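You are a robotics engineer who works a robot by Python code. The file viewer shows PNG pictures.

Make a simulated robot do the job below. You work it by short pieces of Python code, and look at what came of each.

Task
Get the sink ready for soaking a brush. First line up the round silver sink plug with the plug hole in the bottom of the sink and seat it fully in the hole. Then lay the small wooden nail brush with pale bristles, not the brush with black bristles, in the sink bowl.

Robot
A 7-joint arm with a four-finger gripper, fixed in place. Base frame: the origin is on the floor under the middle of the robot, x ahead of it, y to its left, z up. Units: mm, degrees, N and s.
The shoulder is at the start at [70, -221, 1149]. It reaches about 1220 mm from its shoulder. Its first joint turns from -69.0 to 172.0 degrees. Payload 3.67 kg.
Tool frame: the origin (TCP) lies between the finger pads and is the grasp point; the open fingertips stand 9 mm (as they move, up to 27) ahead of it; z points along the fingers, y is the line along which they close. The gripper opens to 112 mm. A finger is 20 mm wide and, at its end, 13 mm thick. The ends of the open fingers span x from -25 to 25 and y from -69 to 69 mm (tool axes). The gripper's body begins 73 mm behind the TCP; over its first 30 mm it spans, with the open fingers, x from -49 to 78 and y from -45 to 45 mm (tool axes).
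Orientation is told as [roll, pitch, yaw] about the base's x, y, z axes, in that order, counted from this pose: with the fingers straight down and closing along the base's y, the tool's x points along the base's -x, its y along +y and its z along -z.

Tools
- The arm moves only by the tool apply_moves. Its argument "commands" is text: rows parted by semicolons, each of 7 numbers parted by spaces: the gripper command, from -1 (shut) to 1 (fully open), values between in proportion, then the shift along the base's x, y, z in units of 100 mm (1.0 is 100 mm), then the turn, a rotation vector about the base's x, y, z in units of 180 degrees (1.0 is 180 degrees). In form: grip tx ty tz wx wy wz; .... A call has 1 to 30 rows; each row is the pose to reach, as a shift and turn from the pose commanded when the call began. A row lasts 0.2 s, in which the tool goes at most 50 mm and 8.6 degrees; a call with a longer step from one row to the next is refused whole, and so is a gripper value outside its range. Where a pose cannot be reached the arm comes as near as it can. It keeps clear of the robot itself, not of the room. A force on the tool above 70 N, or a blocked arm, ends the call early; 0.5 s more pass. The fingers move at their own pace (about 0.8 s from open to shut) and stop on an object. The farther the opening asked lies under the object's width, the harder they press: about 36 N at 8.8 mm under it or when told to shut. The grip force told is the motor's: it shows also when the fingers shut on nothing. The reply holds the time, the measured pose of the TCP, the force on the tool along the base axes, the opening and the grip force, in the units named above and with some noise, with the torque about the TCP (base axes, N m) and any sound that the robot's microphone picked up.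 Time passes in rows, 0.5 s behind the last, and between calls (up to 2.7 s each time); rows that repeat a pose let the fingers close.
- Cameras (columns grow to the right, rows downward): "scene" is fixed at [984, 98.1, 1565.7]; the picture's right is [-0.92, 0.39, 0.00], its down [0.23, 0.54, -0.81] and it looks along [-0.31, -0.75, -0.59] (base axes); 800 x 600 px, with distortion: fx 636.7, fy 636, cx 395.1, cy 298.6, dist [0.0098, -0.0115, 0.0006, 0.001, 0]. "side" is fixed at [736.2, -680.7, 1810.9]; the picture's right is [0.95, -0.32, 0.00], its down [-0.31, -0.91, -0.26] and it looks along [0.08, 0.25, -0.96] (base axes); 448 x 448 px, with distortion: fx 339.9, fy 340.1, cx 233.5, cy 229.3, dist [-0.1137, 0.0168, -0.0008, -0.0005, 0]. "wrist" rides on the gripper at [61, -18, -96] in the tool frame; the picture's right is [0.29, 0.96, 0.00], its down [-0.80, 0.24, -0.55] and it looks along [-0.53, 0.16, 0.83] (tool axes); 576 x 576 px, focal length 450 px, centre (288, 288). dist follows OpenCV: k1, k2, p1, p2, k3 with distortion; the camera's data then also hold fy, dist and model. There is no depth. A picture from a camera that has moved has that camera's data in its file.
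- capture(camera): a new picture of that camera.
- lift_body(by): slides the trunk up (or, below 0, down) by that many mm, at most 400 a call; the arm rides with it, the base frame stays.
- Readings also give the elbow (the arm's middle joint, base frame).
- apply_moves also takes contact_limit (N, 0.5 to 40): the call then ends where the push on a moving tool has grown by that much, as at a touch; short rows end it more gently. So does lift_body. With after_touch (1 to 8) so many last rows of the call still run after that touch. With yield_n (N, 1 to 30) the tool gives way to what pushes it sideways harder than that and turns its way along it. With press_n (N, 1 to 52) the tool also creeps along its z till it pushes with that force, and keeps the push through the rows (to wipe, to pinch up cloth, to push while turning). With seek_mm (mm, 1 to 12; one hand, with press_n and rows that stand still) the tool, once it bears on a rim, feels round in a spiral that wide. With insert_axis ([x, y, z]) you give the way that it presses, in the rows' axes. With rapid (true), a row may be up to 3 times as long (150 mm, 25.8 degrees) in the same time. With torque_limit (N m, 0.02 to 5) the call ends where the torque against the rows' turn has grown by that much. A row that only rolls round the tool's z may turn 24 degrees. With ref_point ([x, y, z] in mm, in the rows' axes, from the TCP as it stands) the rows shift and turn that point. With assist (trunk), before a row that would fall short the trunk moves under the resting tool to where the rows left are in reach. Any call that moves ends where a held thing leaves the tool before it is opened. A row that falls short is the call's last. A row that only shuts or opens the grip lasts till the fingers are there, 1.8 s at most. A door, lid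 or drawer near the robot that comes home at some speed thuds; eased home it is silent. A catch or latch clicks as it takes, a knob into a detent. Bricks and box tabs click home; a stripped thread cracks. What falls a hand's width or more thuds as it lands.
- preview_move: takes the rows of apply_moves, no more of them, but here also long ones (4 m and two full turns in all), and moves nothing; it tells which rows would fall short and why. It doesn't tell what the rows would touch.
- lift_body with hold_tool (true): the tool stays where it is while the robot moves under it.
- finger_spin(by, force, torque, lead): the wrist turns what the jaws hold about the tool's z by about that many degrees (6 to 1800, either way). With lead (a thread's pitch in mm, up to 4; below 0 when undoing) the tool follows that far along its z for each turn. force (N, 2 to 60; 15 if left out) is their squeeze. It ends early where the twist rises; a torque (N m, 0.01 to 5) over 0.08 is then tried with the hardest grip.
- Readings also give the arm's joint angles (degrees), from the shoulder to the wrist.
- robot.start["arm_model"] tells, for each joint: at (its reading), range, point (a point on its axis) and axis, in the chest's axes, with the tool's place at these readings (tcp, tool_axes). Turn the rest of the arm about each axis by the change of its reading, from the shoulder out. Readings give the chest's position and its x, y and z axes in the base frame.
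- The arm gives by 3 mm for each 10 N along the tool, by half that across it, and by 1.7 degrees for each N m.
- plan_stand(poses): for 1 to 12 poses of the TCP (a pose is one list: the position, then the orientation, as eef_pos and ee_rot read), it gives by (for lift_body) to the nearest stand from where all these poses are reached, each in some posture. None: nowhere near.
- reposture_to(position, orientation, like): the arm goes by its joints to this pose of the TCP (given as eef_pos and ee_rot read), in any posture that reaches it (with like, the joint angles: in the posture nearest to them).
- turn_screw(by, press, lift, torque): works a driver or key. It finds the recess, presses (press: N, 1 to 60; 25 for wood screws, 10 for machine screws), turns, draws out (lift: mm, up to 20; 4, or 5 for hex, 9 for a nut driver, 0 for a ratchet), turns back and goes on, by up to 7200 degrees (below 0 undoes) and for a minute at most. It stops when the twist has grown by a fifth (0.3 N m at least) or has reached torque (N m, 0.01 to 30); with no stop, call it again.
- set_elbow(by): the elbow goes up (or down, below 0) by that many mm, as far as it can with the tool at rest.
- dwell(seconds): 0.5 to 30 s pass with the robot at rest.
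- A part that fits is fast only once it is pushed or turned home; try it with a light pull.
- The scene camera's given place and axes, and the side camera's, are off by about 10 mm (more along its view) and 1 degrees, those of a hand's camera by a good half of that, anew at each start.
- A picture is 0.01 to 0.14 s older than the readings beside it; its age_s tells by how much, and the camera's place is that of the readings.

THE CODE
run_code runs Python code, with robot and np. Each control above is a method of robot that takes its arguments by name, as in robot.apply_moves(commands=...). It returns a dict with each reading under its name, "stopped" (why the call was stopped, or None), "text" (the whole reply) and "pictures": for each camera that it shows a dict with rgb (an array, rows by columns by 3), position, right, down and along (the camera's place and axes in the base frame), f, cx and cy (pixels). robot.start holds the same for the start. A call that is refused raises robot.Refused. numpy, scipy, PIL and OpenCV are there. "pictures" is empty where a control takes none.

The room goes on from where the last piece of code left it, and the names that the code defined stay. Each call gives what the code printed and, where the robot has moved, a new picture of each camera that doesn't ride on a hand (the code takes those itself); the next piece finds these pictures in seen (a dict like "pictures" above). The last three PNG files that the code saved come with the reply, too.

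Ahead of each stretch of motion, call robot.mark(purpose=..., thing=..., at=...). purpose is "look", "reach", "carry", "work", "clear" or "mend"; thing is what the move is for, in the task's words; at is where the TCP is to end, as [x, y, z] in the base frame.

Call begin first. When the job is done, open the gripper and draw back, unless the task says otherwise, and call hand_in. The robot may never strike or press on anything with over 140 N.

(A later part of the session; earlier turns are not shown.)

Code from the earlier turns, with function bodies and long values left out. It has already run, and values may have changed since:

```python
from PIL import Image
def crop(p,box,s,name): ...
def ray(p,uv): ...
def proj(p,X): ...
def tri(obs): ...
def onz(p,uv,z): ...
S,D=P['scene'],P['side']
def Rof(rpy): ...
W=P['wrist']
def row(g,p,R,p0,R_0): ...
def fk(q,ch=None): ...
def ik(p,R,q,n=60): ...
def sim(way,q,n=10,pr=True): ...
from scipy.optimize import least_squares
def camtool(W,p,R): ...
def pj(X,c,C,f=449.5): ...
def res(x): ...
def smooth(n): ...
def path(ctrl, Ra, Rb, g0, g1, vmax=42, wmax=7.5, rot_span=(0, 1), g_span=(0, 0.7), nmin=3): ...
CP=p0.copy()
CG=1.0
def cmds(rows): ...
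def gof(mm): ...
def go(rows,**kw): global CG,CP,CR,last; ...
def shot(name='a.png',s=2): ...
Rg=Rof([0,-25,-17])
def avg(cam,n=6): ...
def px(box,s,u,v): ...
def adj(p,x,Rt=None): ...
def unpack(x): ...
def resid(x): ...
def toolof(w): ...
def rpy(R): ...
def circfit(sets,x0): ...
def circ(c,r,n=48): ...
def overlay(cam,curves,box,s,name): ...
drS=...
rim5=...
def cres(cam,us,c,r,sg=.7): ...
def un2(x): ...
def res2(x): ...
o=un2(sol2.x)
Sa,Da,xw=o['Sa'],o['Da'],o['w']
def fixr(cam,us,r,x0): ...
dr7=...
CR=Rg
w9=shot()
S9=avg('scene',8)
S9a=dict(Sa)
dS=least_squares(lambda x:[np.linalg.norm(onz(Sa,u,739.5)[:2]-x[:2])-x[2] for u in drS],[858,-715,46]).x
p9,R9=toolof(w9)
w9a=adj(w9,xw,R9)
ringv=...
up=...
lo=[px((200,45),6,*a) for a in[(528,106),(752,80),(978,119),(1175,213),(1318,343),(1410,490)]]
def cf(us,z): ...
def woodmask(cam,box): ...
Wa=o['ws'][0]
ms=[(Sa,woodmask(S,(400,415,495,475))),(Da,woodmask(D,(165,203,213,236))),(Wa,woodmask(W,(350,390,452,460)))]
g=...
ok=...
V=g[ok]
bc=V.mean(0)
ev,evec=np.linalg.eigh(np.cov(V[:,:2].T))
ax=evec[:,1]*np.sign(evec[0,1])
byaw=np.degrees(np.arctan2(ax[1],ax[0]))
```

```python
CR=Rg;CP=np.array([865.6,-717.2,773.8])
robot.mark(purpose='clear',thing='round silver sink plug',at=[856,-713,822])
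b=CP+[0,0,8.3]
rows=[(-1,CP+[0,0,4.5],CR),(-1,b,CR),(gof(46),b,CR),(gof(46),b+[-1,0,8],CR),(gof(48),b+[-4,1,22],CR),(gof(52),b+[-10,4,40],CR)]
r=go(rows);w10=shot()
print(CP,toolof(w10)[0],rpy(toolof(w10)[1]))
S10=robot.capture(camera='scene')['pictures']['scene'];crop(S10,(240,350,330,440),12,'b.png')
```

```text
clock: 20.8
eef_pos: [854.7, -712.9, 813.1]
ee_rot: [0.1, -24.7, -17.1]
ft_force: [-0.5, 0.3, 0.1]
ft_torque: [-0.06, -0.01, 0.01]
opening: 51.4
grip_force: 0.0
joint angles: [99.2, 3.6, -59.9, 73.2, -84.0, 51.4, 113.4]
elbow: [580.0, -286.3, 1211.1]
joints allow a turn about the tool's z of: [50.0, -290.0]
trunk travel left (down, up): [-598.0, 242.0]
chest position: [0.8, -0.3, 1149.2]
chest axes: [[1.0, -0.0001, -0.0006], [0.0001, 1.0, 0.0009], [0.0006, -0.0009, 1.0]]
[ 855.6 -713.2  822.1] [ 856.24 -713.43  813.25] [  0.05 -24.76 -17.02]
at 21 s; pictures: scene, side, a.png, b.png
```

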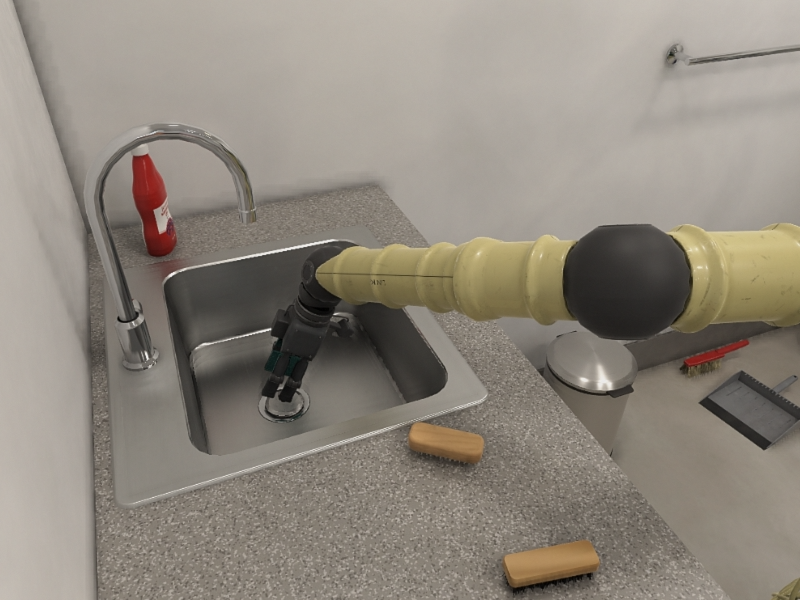

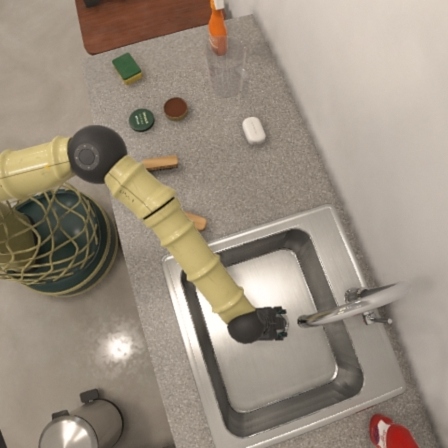

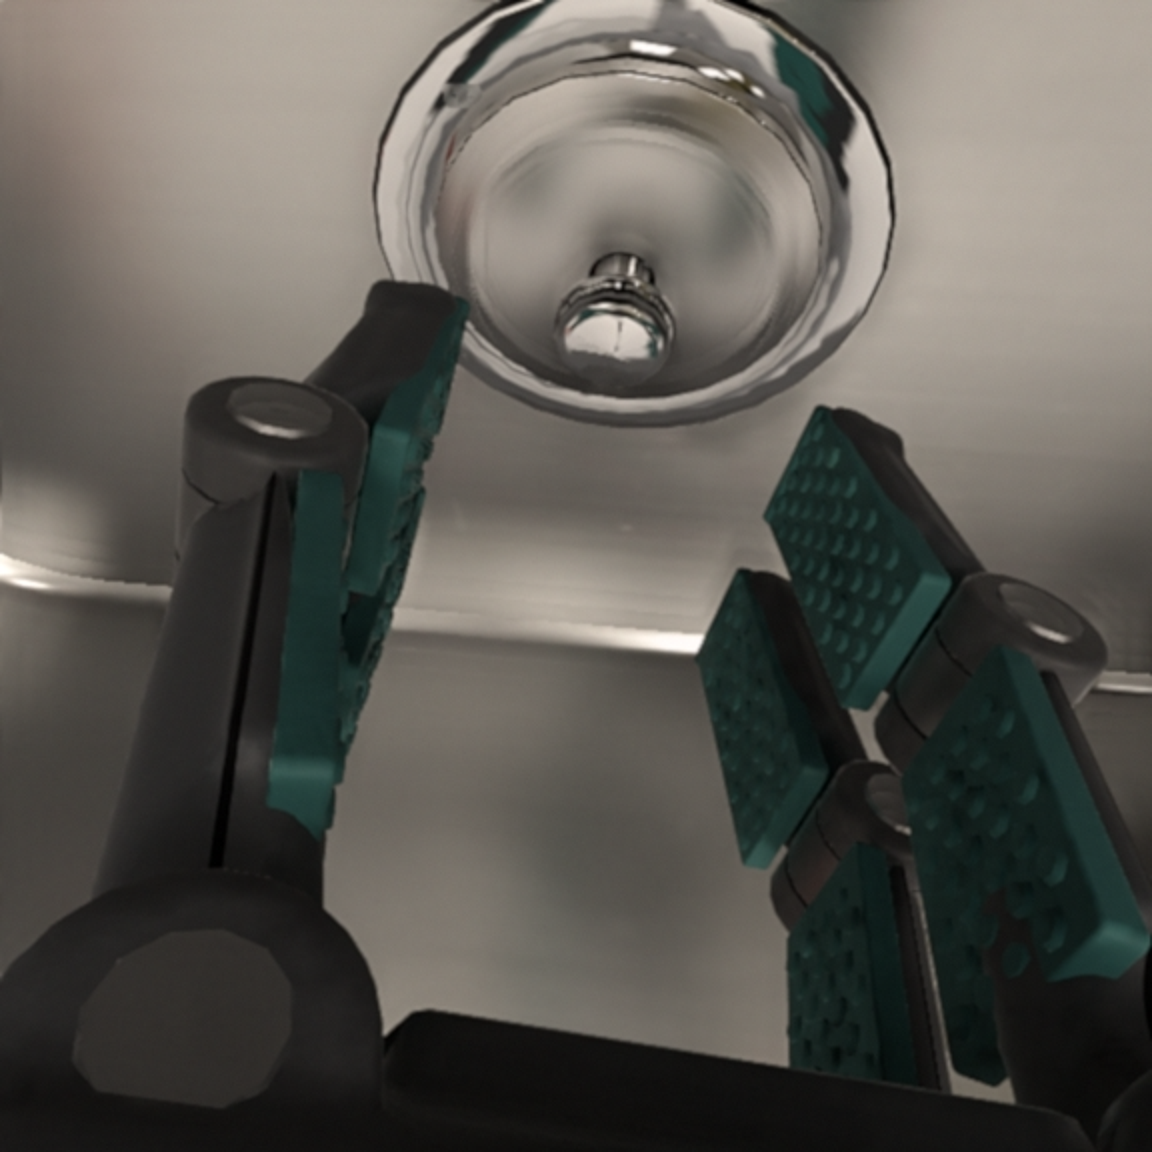

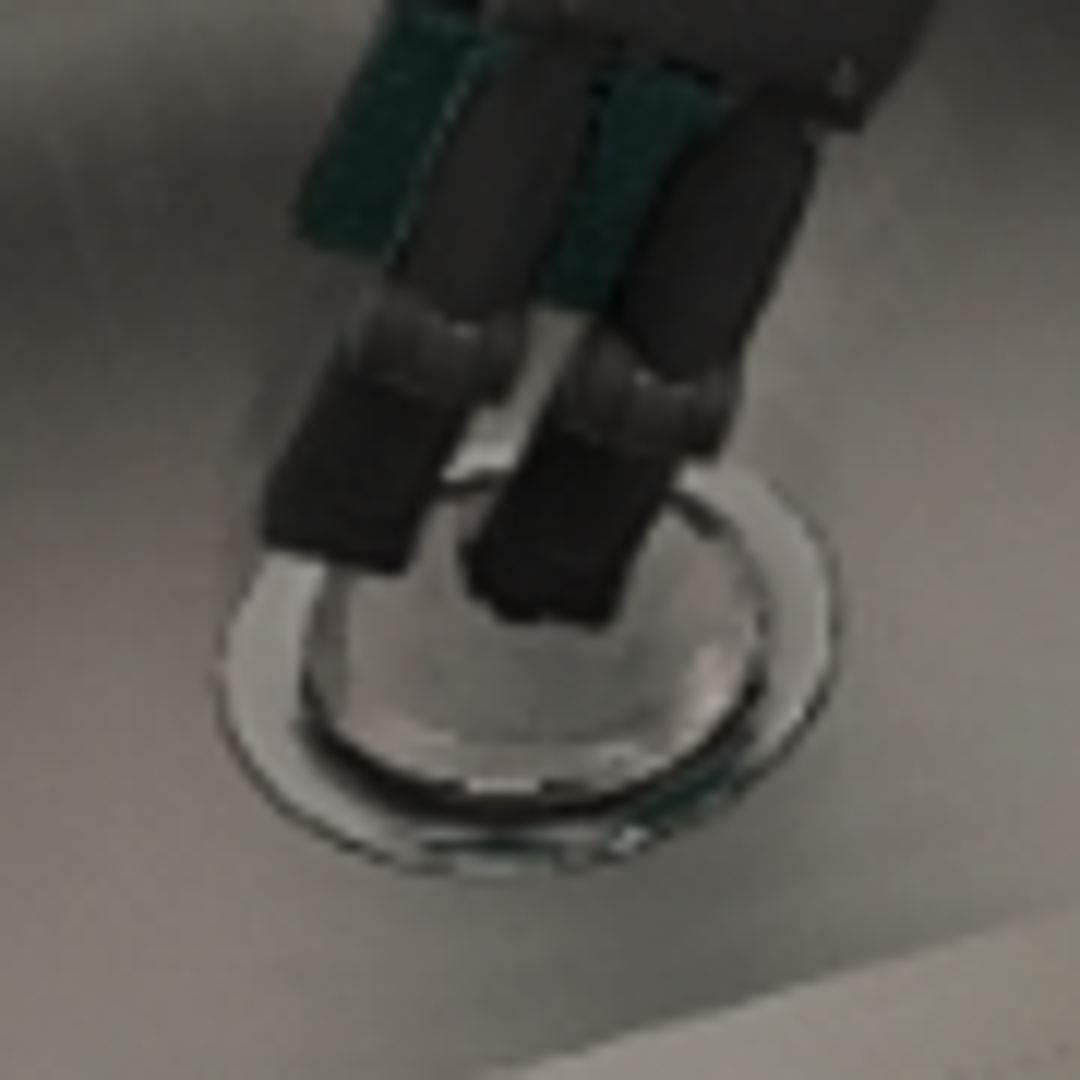

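```python
CP=np.array([855.4,-713.2,813.2]);CR=Rg
tapc=[]
for u in [(128,318),(95,200),(110,155),(165,131),(215,145),(243,185),(248,222)]:
    oo,v=ray(Sa,u);tapc.append(oo+v*(-714-oo[1])/v[1])
tapc=np.array(tapc);tapc=np.concatenate([np.linspace(a,b,10) for a,b in zip(tapc[:-1],tapc[1:])])
SPH=[((0,0,-221),50),((0,0,-160),50),((0,0,-105),62),((-50,0,-120),38),((70,-20,-105),35),((0,35,0),38),((0,-35,0),38),((0,0,-45),55)]
def bowl_d(c):
    q=np.abs(c[:2]-[828,-715])-np.array([183,228])+45
    inside=-(np.linalg.norm(np.maximum(q,0))+min(q.max(),0)-45)
    return np.hypot(max(inside,0),max(c[2]-912,0))
def clear(rows):
    for g,p,R in rows:
        print(np.round(p),'tap',round(min(np.linalg.norm(tapc-(p+R@c),axis=1).min()-r-14 for c,r in SPH)),'rim',round(min(bowl_d(p+R@np.array(c))-r for c,r in SPH)))
B=np.array([711.5,-381.8,944]);Rb=Rof([0,0,-37.2])
rows=path([CP,[820,-685,930],[765,-570,1060],[711.5,-382,1075],[711.5,-381.8,1020],B],CR,Rb,CG,gof(72),rot_span=(.2,.8),vmax=40)
clear(rows)
pv=robot.preview_move(commands=cmds(rows));print(pv['text'])
```

```text
[ 851. -709.  827.] tap 80 rim 62
[ 842. -699.  854.] tap 76 rim 54
[ 831. -683.  885.] tap 61 rim 51
[ 819. -663.  914.] tap 50 rim 62
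[ 807. -640.  941.] tap 52 rim 83
[ 795. -614.  965.] tap 66 rim 71
[ 783. -586.  986.] tap 88 rim 62
[ 771. -556. 1004.] tap 114 rim 62
[ 759. -524. 1019.] tap 142 rim 69
[ 747. -490. 1029.] tap 172 rim 79
[ 735. -455. 1033.] tap 203 rim 83
[ 723. -420. 1028.] tap 234 rim 78
[ 715. -392. 1006.] tap 263 rim 56
[ 712. -383.  976.] tap 273 rim 26
[ 712. -382.  955.] tap 276 rim 5
[ 712. -382.  944.] tap 277 rim -6
every row is in reach
at 21 s; pictures: scene, side
```

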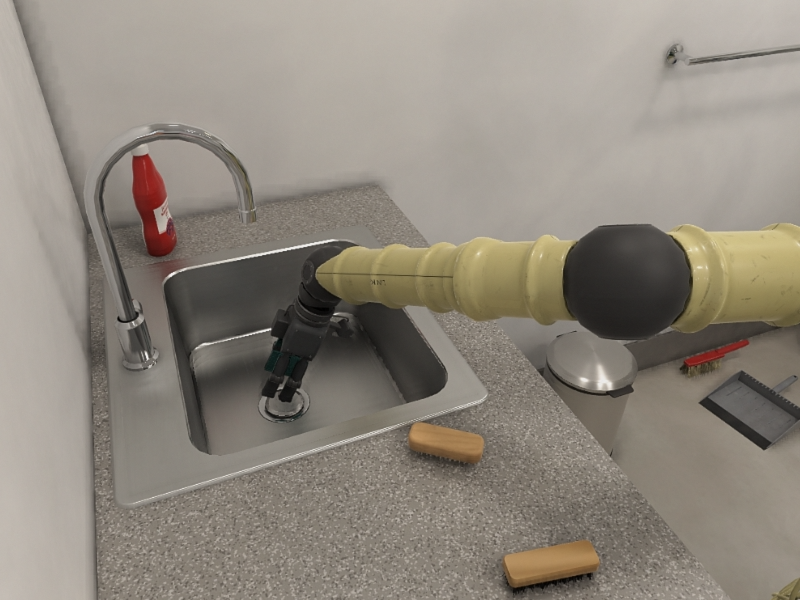

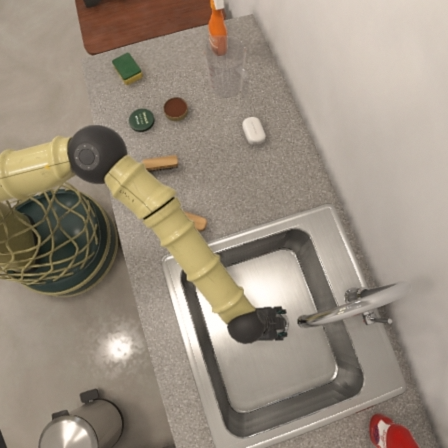

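```python
robot.mark(purpose='reach',thing='small wooden nail brush with pale bristles',at=B.tolist())
r=go(rows);w11=shot()
S11=avg('scene',4);crop(S11,(240,350,330,440),12,'b.png')
D11=avg('side',4);crop(D11,(245,295,305,355),16,'c.png')
```

```text
clock: 25.9
eef_pos: [710.4, -380.0, 944.0]
ee_rot: [0.1, 0.1, -37.0]
ft_force: [-1.7, -0.6, -0.6]
ft_torque: [0.0, 0.02, -0.02]
opening: 72.4
grip_force: 0.1
joint angles: [133.0, -15.1, -33.3, 106.1, -131.6, 47.6, 164.9]
elbow: [464.5, -103.3, 1471.9]
joints allow a turn about the tool's z of: [10.0, -360.0]
trunk travel left (down, up): [-598.0, 242.0]
chest position: [0.8, -0.7, 1149.1]
chest axes: [[1.0, 0.0001, -0.0003], [-0.0001, 1.0, 0.0003], [0.0003, -0.0003, 1.0]]
taken
taken
at 26 s; pictures: scene, side, a.png, b.png, c.png
```

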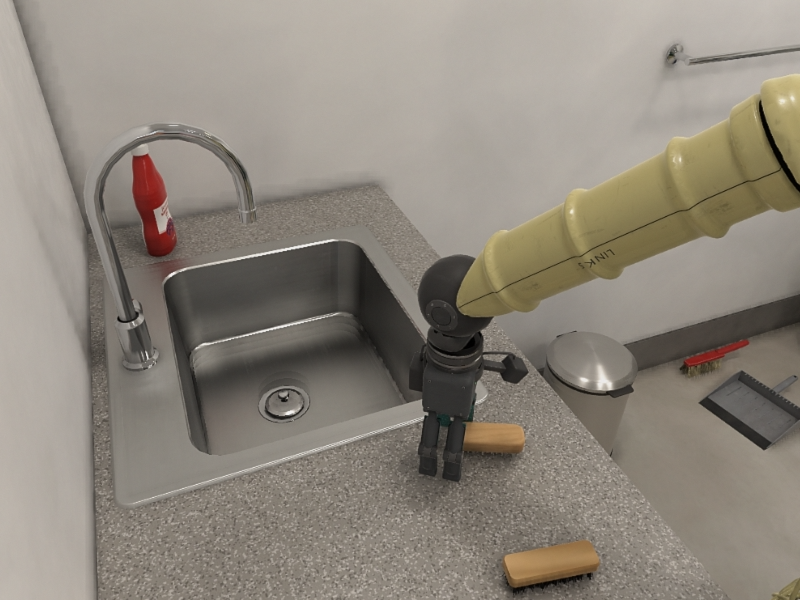

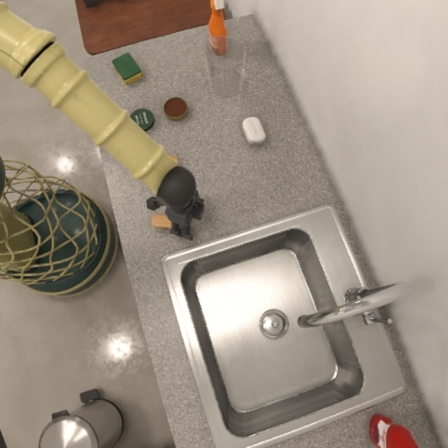

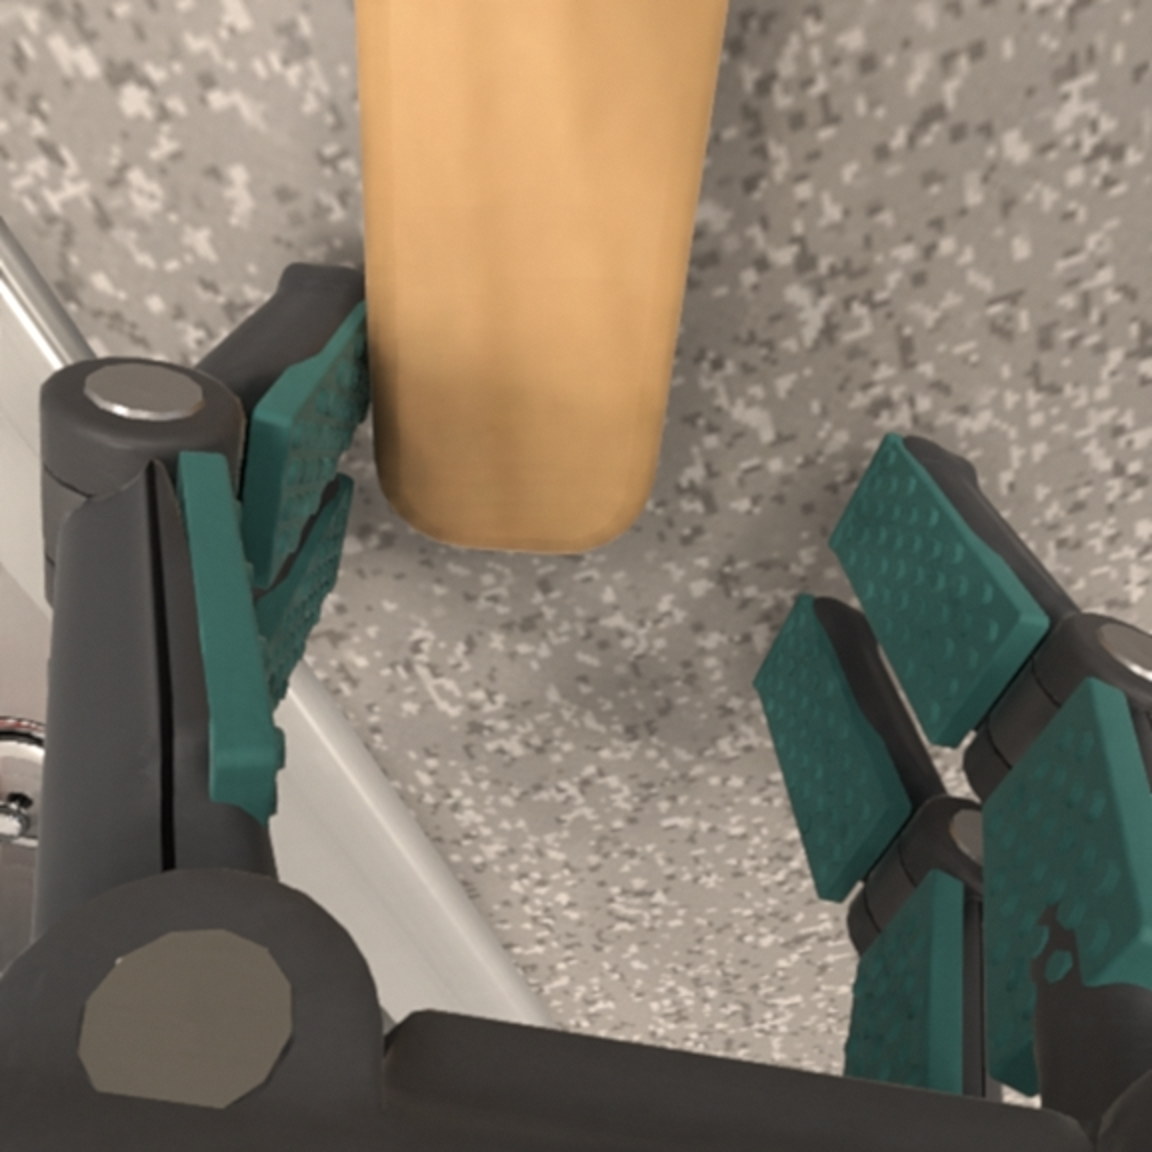

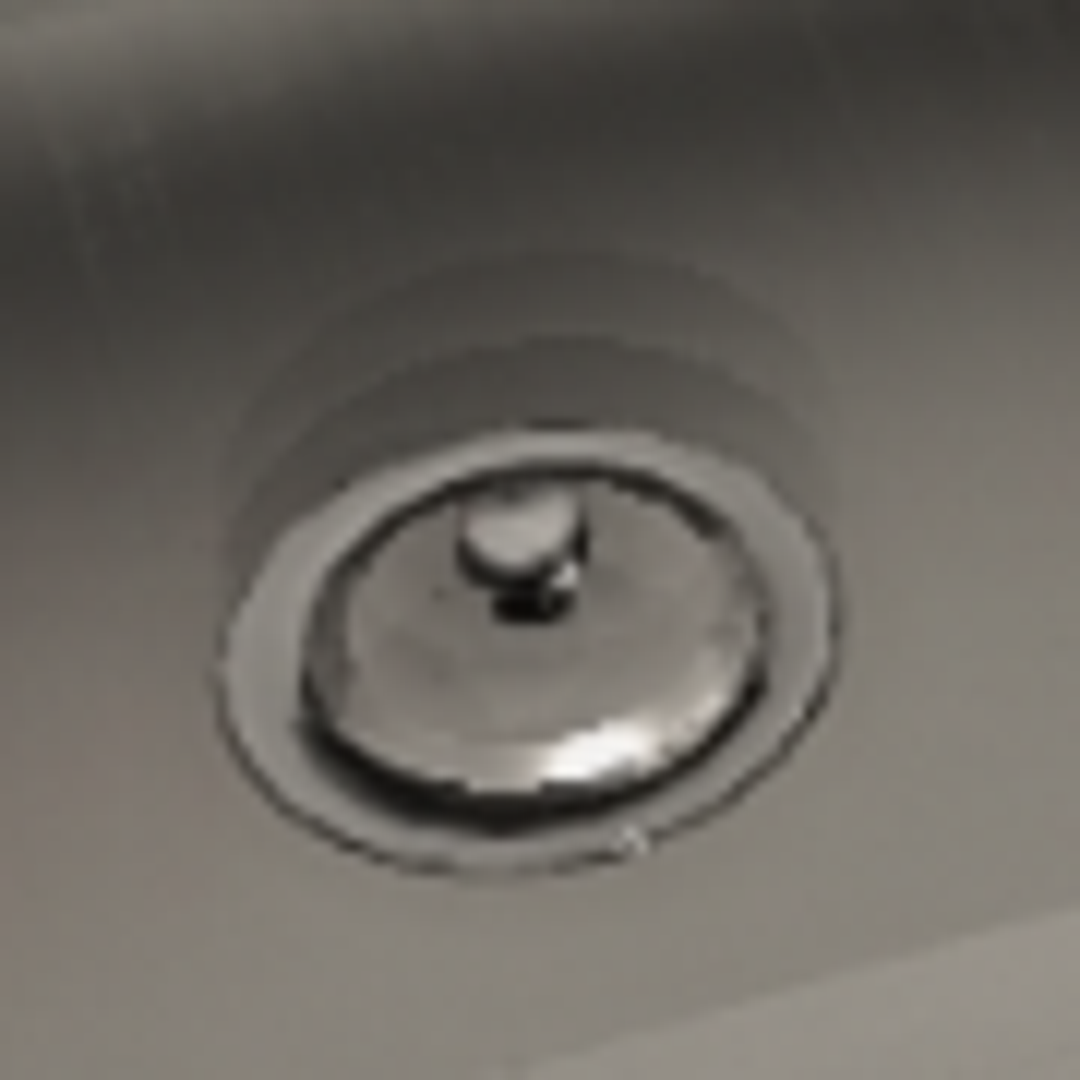

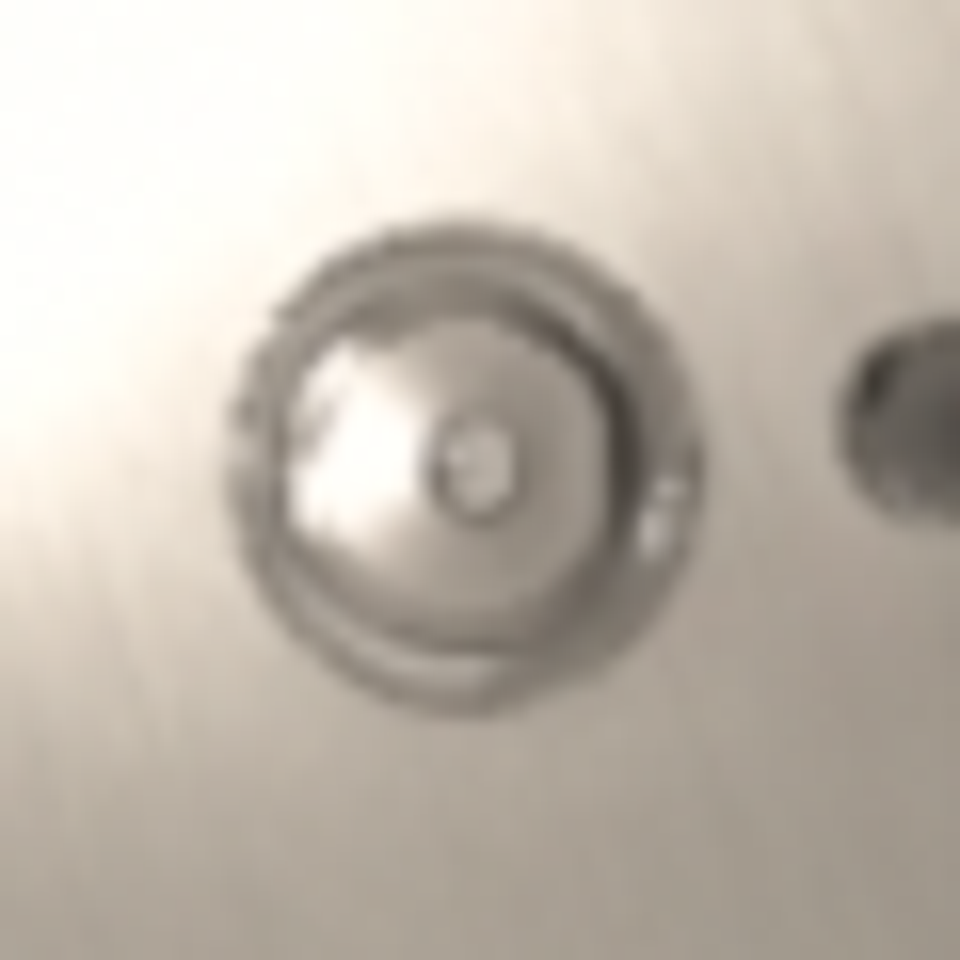

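```python
p11,R11=toolof(w11);w11a=adj(w11,xw,R11);print(p11,rpy(R11))
for z in(934,938):
    L=np.array([onz(w11a,(a/2-.5,b/2-.5),z) for a,b in[(356,2),(364,250),(374,450)]]);Rr=np.array([onz(w11a,(a/2-.5,b/2-.5),z) for a,b in[(729,2),(692,250),(660,460)]]);E=onz(w11a,(515/2,552/2),z)
    print(z,L,Rr,E,[np.degrees(np.arctan2(*(q[-1]-q[0])[[1,0]])) for q in(L,Rr)])
crop(S11,(400,390,550,490),8,'a.png');crop(D11,(130,180,220,260),12,'b.png')
print(onz(Sa,(524,434),938),onz(Da,(151.5,220),938))
# anything else moved?
d=np.abs(D11['rgb'].astype(int)-D['rgb']).max(2);e=np.abs(S11['rgb'].astype(int)-S['rgb']).max(2)
im=np.zeros((600,1248),np.uint8);im[:,:800]=np.clip(e*3,0,255);im[:448,800:]=np.clip(d*3,0,255);Image.fromarray(im).save('c.png')
```

```text
[ 709.29 -380.96  943.76] [  0.17   0.09 -36.98]
934 [[ 638.55 -381.93  934.  ]
 [ 660.32 -392.48  934.  ]
 [ 683.38 -403.15  934.  ]] [[ 651.53 -346.83  934.  ]
 [ 673.45 -357.06  934.  ]
 [ 697.79 -368.5   934.  ]] [ 704.59 -391.82  934.  ] [np.float64(-25.32785424612363), np.float64(-25.098607323057237)]
938 [[ 638.75 -381.14  938.  ]
 [ 659.71 -391.3   938.  ]
 [ 681.91 -401.56  938.  ]] [[ 651.24 -347.36  938.  ]
 [ 672.35 -357.19  938.  ]
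 [ 695.78 -368.22  938.  ]] [ 702.32 -390.66  938.  ] [np.float64(-25.32785424612368), np.float64(-25.09860732305727)]
[ 614.6  -352.23  938.  ] [ 614.25 -351.76  938.  ]
at 26 s; pictures: a.png, b.png, c.png
```

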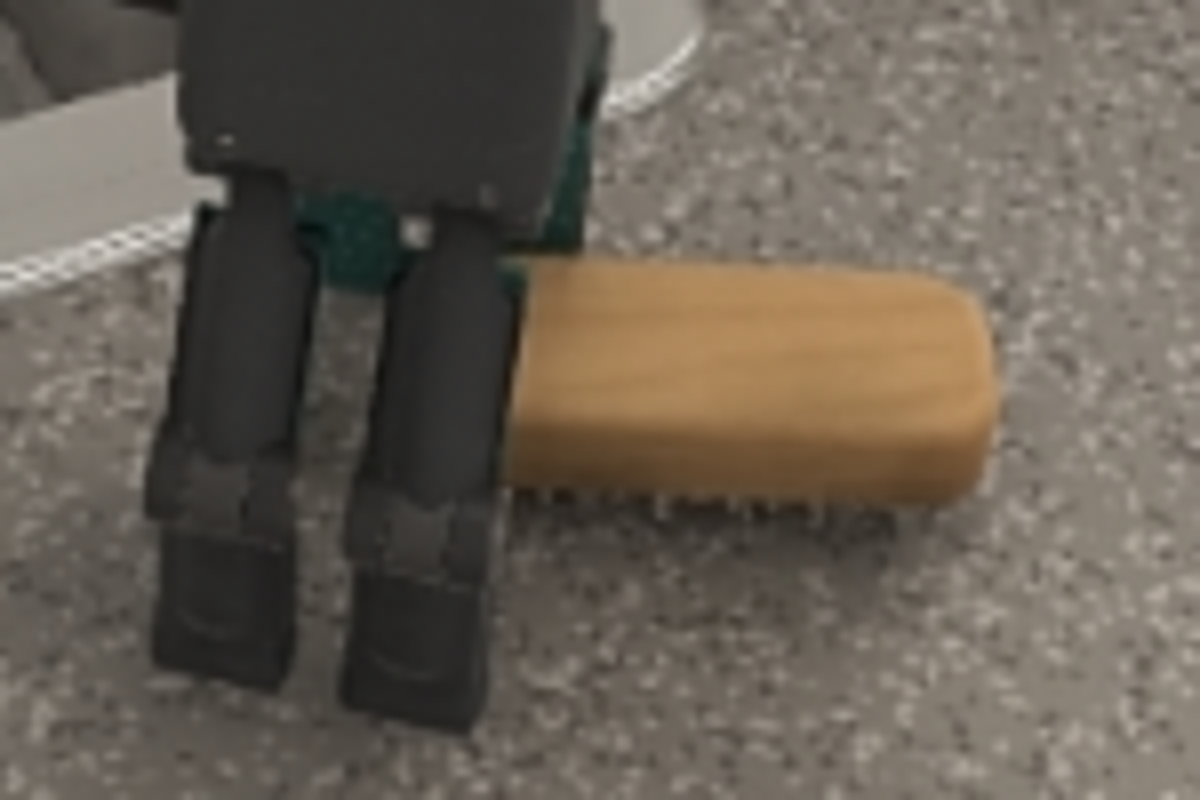

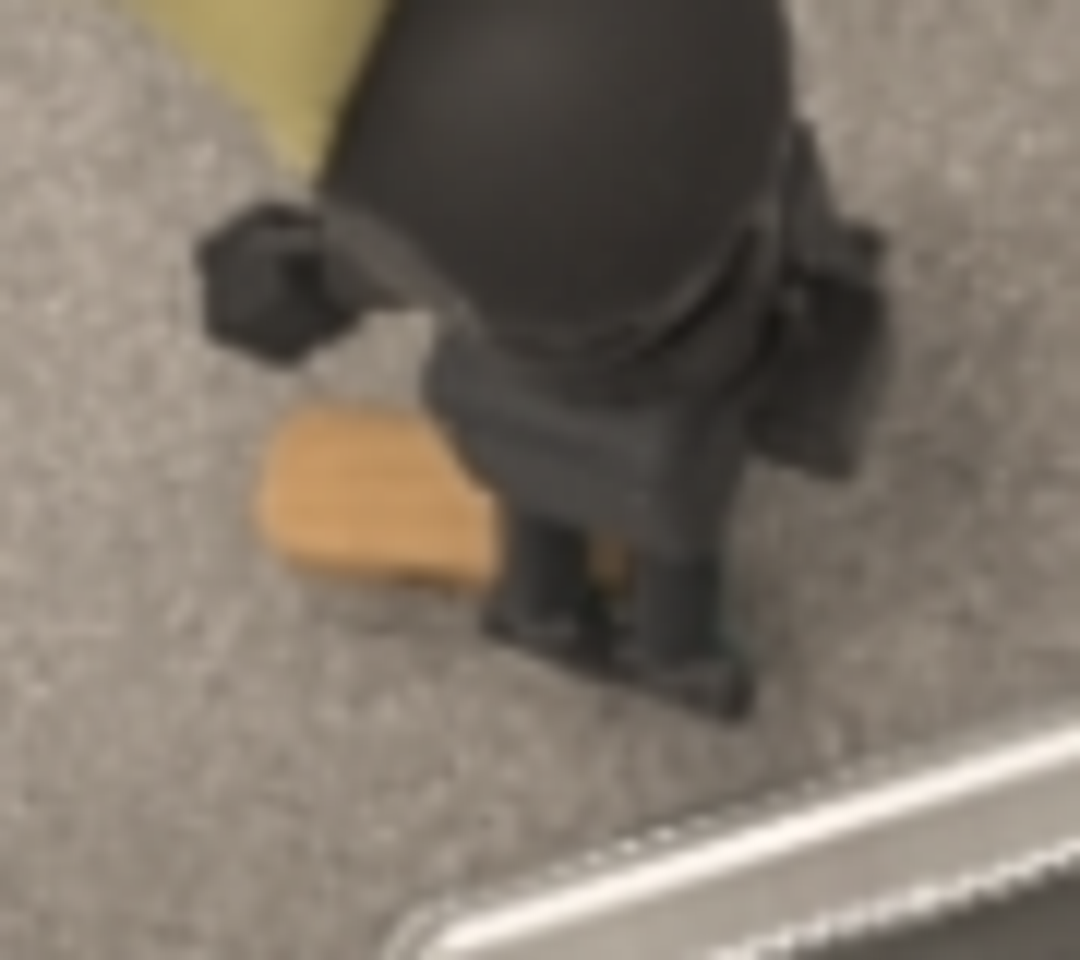

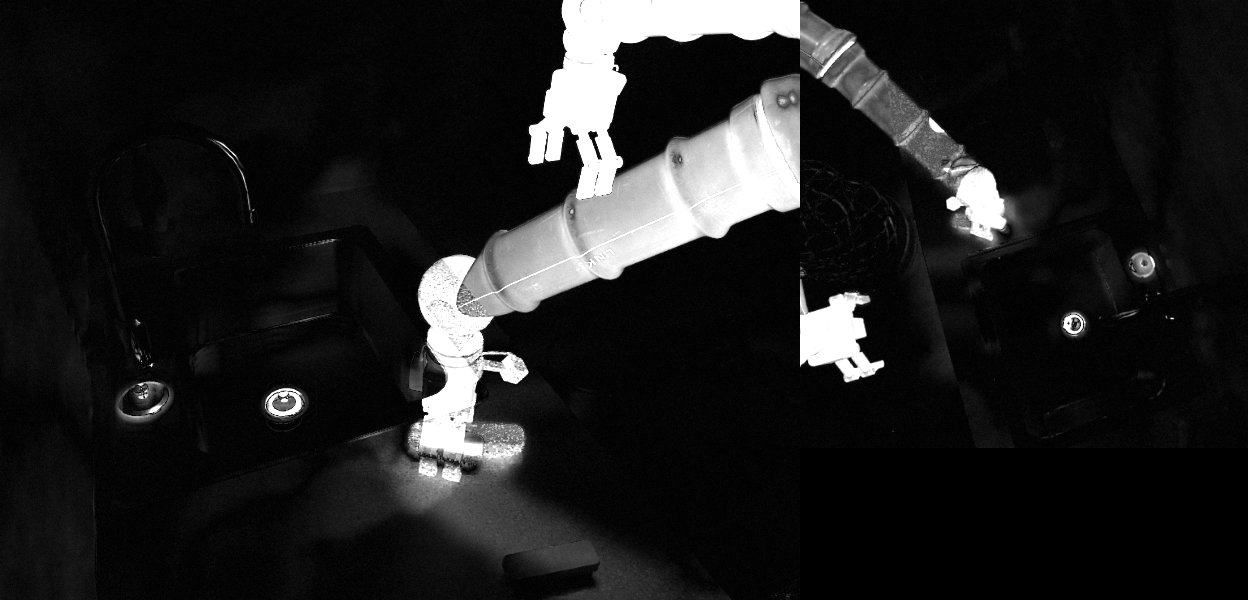

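```python
CP=np.array([709.8,-380.8,944.])
B2=np.array([658.8,-371.0,944]);Rb2=Rof([0,0,-25.4]);a2=np.array([np.cos(np.radians(-25.2)),np.sin(np.radians(-25.2)),0])
rows=path([CP,B2+a2*38,B2],CR,Rb2,CG,CG,vmax=18,rot_span=(0,.7))
pv=robot.preview_move(commands=cmds(rows));print(pv['text'])
if 'every row' in pv['text']:
    robot.mark(purpose='reach',thing='small wooden nail brush with pale bristles',at=B2.tolist())
    r=go(rows);w12=shot()
```

```text
every row is in reach
clock: 27.3
eef_pos: [660.3, -370.4, 944.0]
ee_rot: [0.3, -0.1, -25.7]
ft_force: [-0.1, -0.4, -0.2]
ft_torque: [0.0, 0.01, 0.04]
opening: 72.4
grip_force: 0.0
joint angles: [137.8, -14.0, -29.8, 113.8, -133.0, 42.2, 152.1]
elbow: [436.0, -115.0, 1508.4]
joints allow a turn about the tool's z of: [10.0, -350.0]
trunk travel left (down, up): [-598.0, 242.0]
chest position: [-0.7, -1.3, 1149.9]
chest axes: [[1.0, 0.0, -0.0003], [0.0, 1.0, 0.0002], [0.0003, -0.0002, 1.0]]
at 27 s; pictures: scene, side, a.png
```

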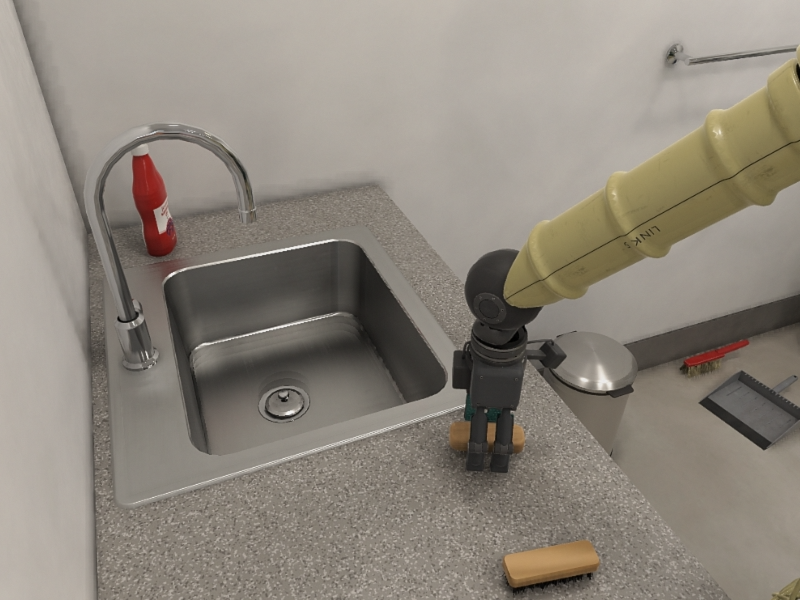

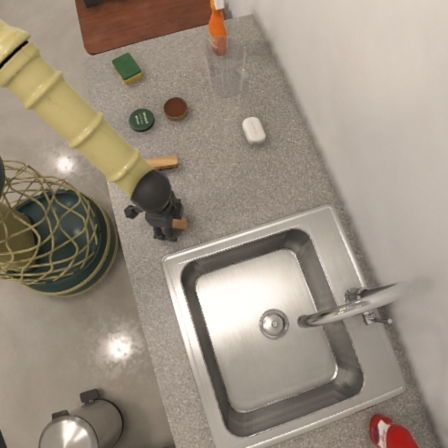

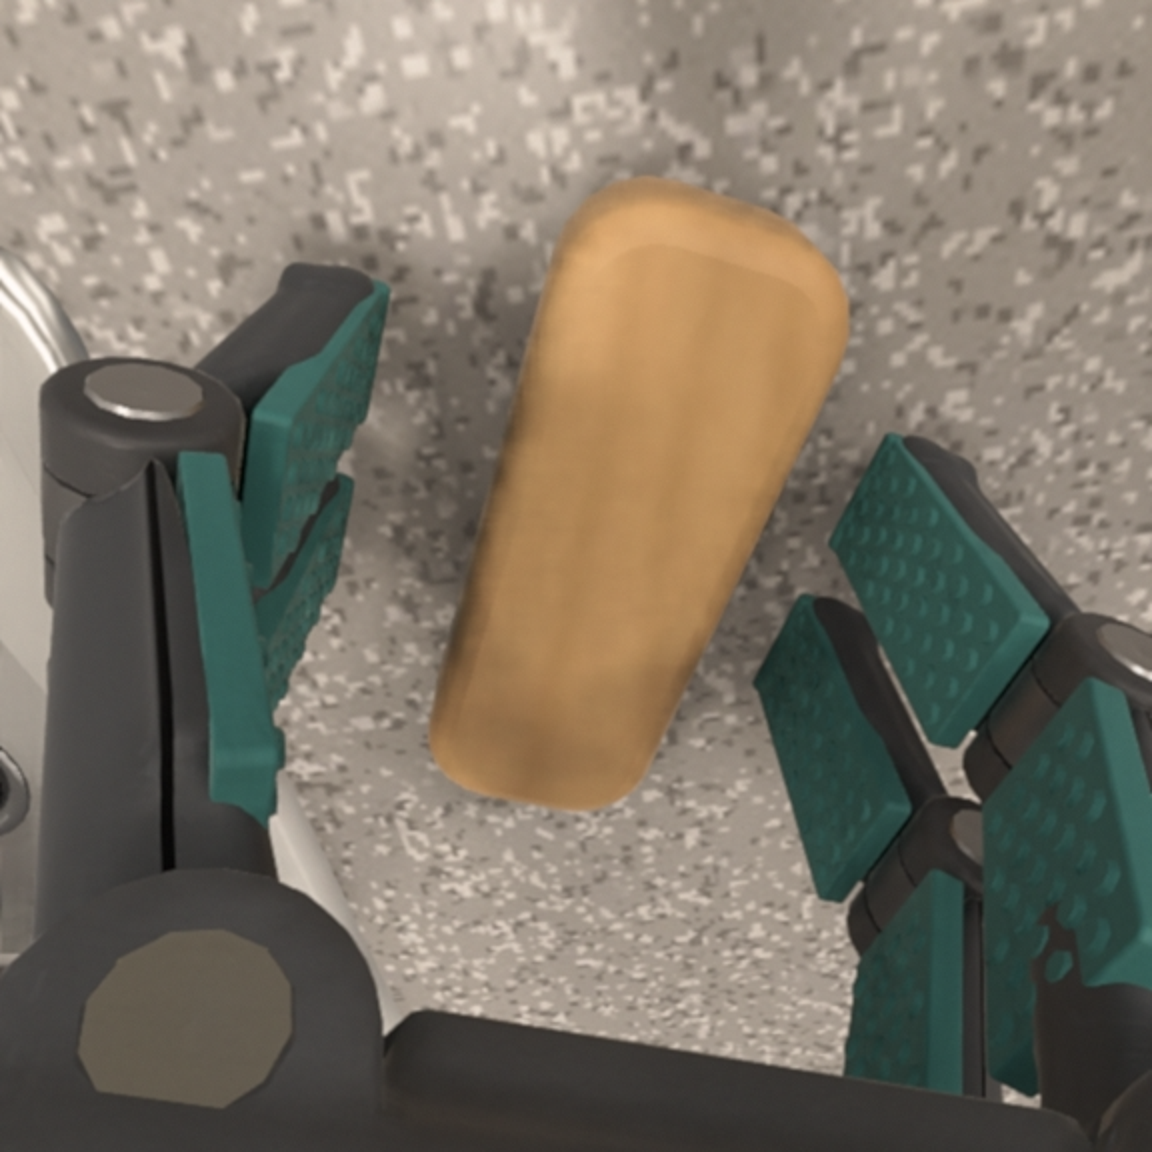

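```python
robot.mark(purpose='reach',thing='small wooden nail brush with pale bristles',at=CP.tolist())
r=go([(-1,CP,CR)]);w13=shot()
E=np.array([795,-603,797.])
rows=path([CP,CP+[0,0,75],[720,-480,1045],[795,-603,1030],[795,-603,930],E],CR,CR,-1,-1,vmax=38)
clear(rows)
pv=robot.preview_move(commands=cmds(rows+[(-1,E-[0,0,28],CR)]));print(pv['text'])
```

```text
clock: 28.9
eef_pos: [659.6, -372.1, 946.0]
ee_rot: [0.2, 0.0, -25.3]
ft_force: [0.0, -0.4, 2.7]
mean force: [-0.36, 0.16, 0.7]
ft_torque: [0.01, 0.05, -0.02]
opening: 35.7
grip_force: 35.9
joint angles: [137.8, -13.9, -29.8, 113.8, -133.0, 42.2, 151.6]
elbow: [437.9, -112.2, 1506.3]
joints allow a turn about the tool's z of: [10.0, -350.0]
trunk travel left (down, up): [-598.0, 242.0]
chest position: [-1.0, -1.1, 1149.8]
chest axes: [[1.0, 0.0, 0.0], [0.0, 1.0, 0.0001], [0.0, -0.0001, 1.0]]
[ 660. -373.  958.] tap 311 rim 8
[ 667. -385.  982.] tap 296 rim 32
[ 682. -411. 1002.] tap 266 rim 52
[ 699. -440. 1012.] tap 232 rim 62
[ 716. -471. 1016.] tap 197 rim 66
[ 734. -501. 1013.] tap 161 rim 63
[ 752. -531. 1003.] tap 127 rim 54
[ 767. -557.  985.] tap 97 rim 45
[ 780. -578.  960.] tap 77 rim 38
[ 788. -591.  928.] tap 74 rim 36
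[ 792. -599.  893.] tap 77 rim 42
[ 794. -602.  858.] tap 77 rim 45
[ 795. -603.  828.] tap 86 rim 46
[ 795. -603.  807.] tap 96 rim 43
[ 795. -603.  797.] tap 101 rim 43
every row is in reach
at 29 s; pictures: scene, side, a.png
```

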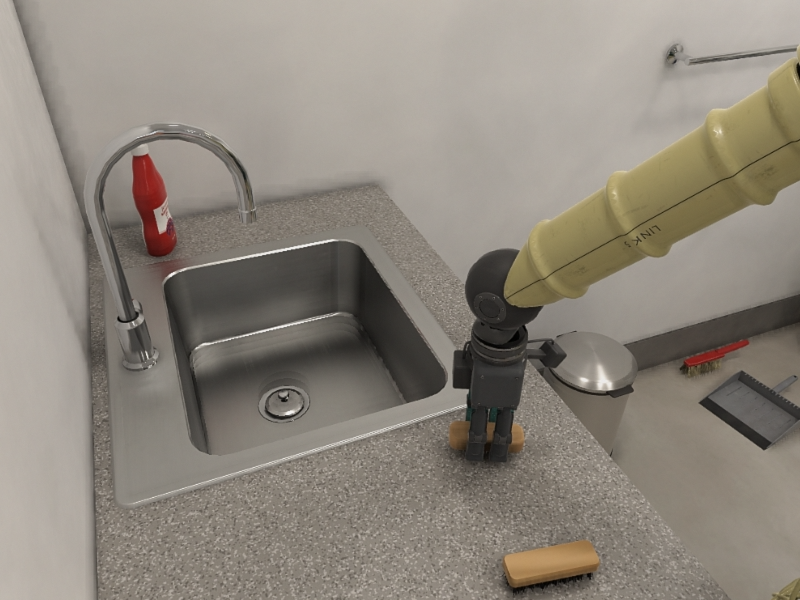

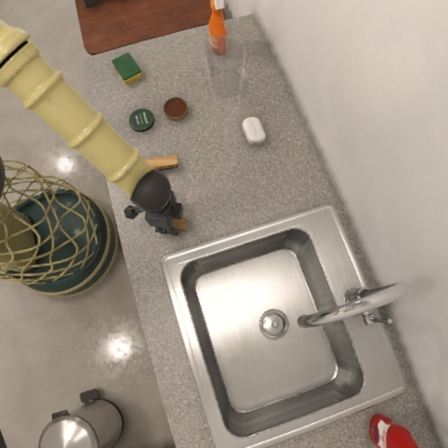

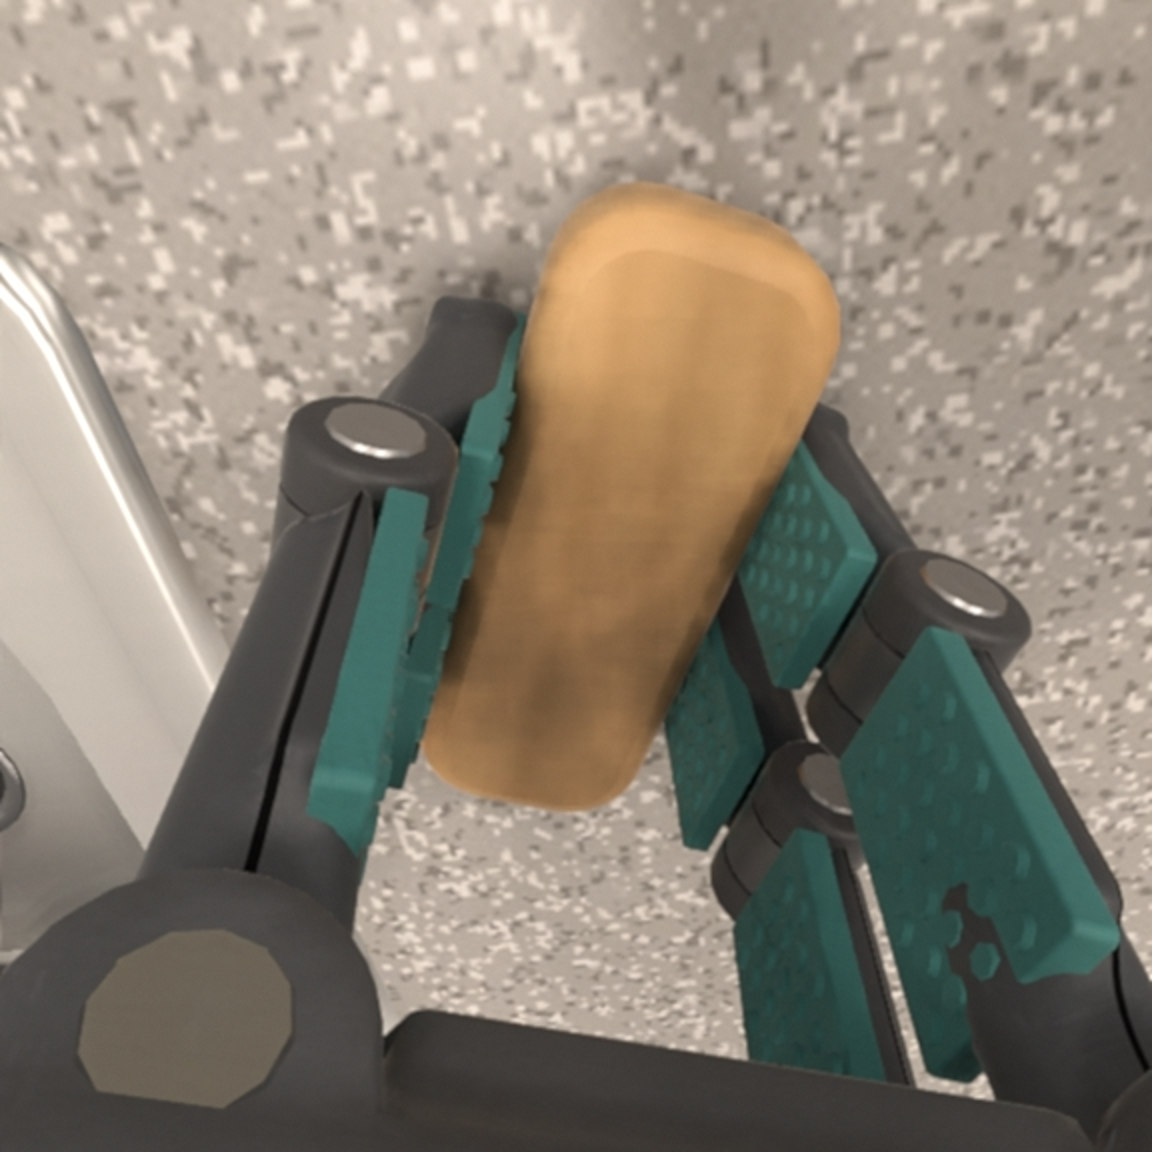

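```python
robot.mark(purpose='carry',thing='small wooden nail brush with pale bristles',at=[795,-603,778])
r=go(rows)
if r['stopped'] is None and r['opening']>30:
    rows=[(-1,CP+[0,0,-d],CR) for d in(4,8,11,14,16,18,20,22,24,26,28,30)]
    r=go(rows,contact_limit=4)
w14=shot()
```

```text
clock: 32.8
eef_pos: [796.1, -603.9, 796.2]
ee_rot: [0.2, 0.1, -25.3]
ft_force: [0.1, 0.1, 0.0]
ft_torque: [0.01, 0.05, -0.01]
opening: 35.7
grip_force: 35.3
joint angles: [110.6, 5.5, -40.2, 76.7, -131.2, 50.6, 148.0]
elbow: [562.0, -298.9, 1305.3]
joints allow a turn about the tool's z of: [30.0, -340.0]
trunk travel left (down, up): [-598.0, 242.0]
chest position: [-0.6, -1.7, 1149.5]
chest axes: [[1.0, 0.0, -0.0003], [0.0, 1.0, 0.0006], [0.0003, -0.0006, 1.0]]
clock: 35.3
eef_pos: [796.0, -604.7, 776.2]
ee_rot: [0.2, 0.1, -25.3]
ft_force: [0.3, 0.4, -0.4]
ft_torque: [-0.02, -0.02, 0.01]
opening: 35.7
grip_force: 36.1
joint angles: [108.8, 5.8, -39.9, 75.8, -130.1, 49.9, 147.8]
elbow: [567.0, -296.6, 1291.5]
joints allow a turn about the tool's z of: [30.0, -340.0]
trunk travel left (down, up): [-598.0, 242.0]
chest position: [-0.5, -1.6, 1149.5]
chest axes: [[1.0, 0.0, -0.0004], [0.0, 1.0, 0.0005], [0.0004, -0.0005, 1.0]]
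stopped in row 10: the force on the tool changed by as much as was asked; the commanded pose now lies on the row's line, as far along as the tool got
at 35 s; pictures: scene, side, a.png
```

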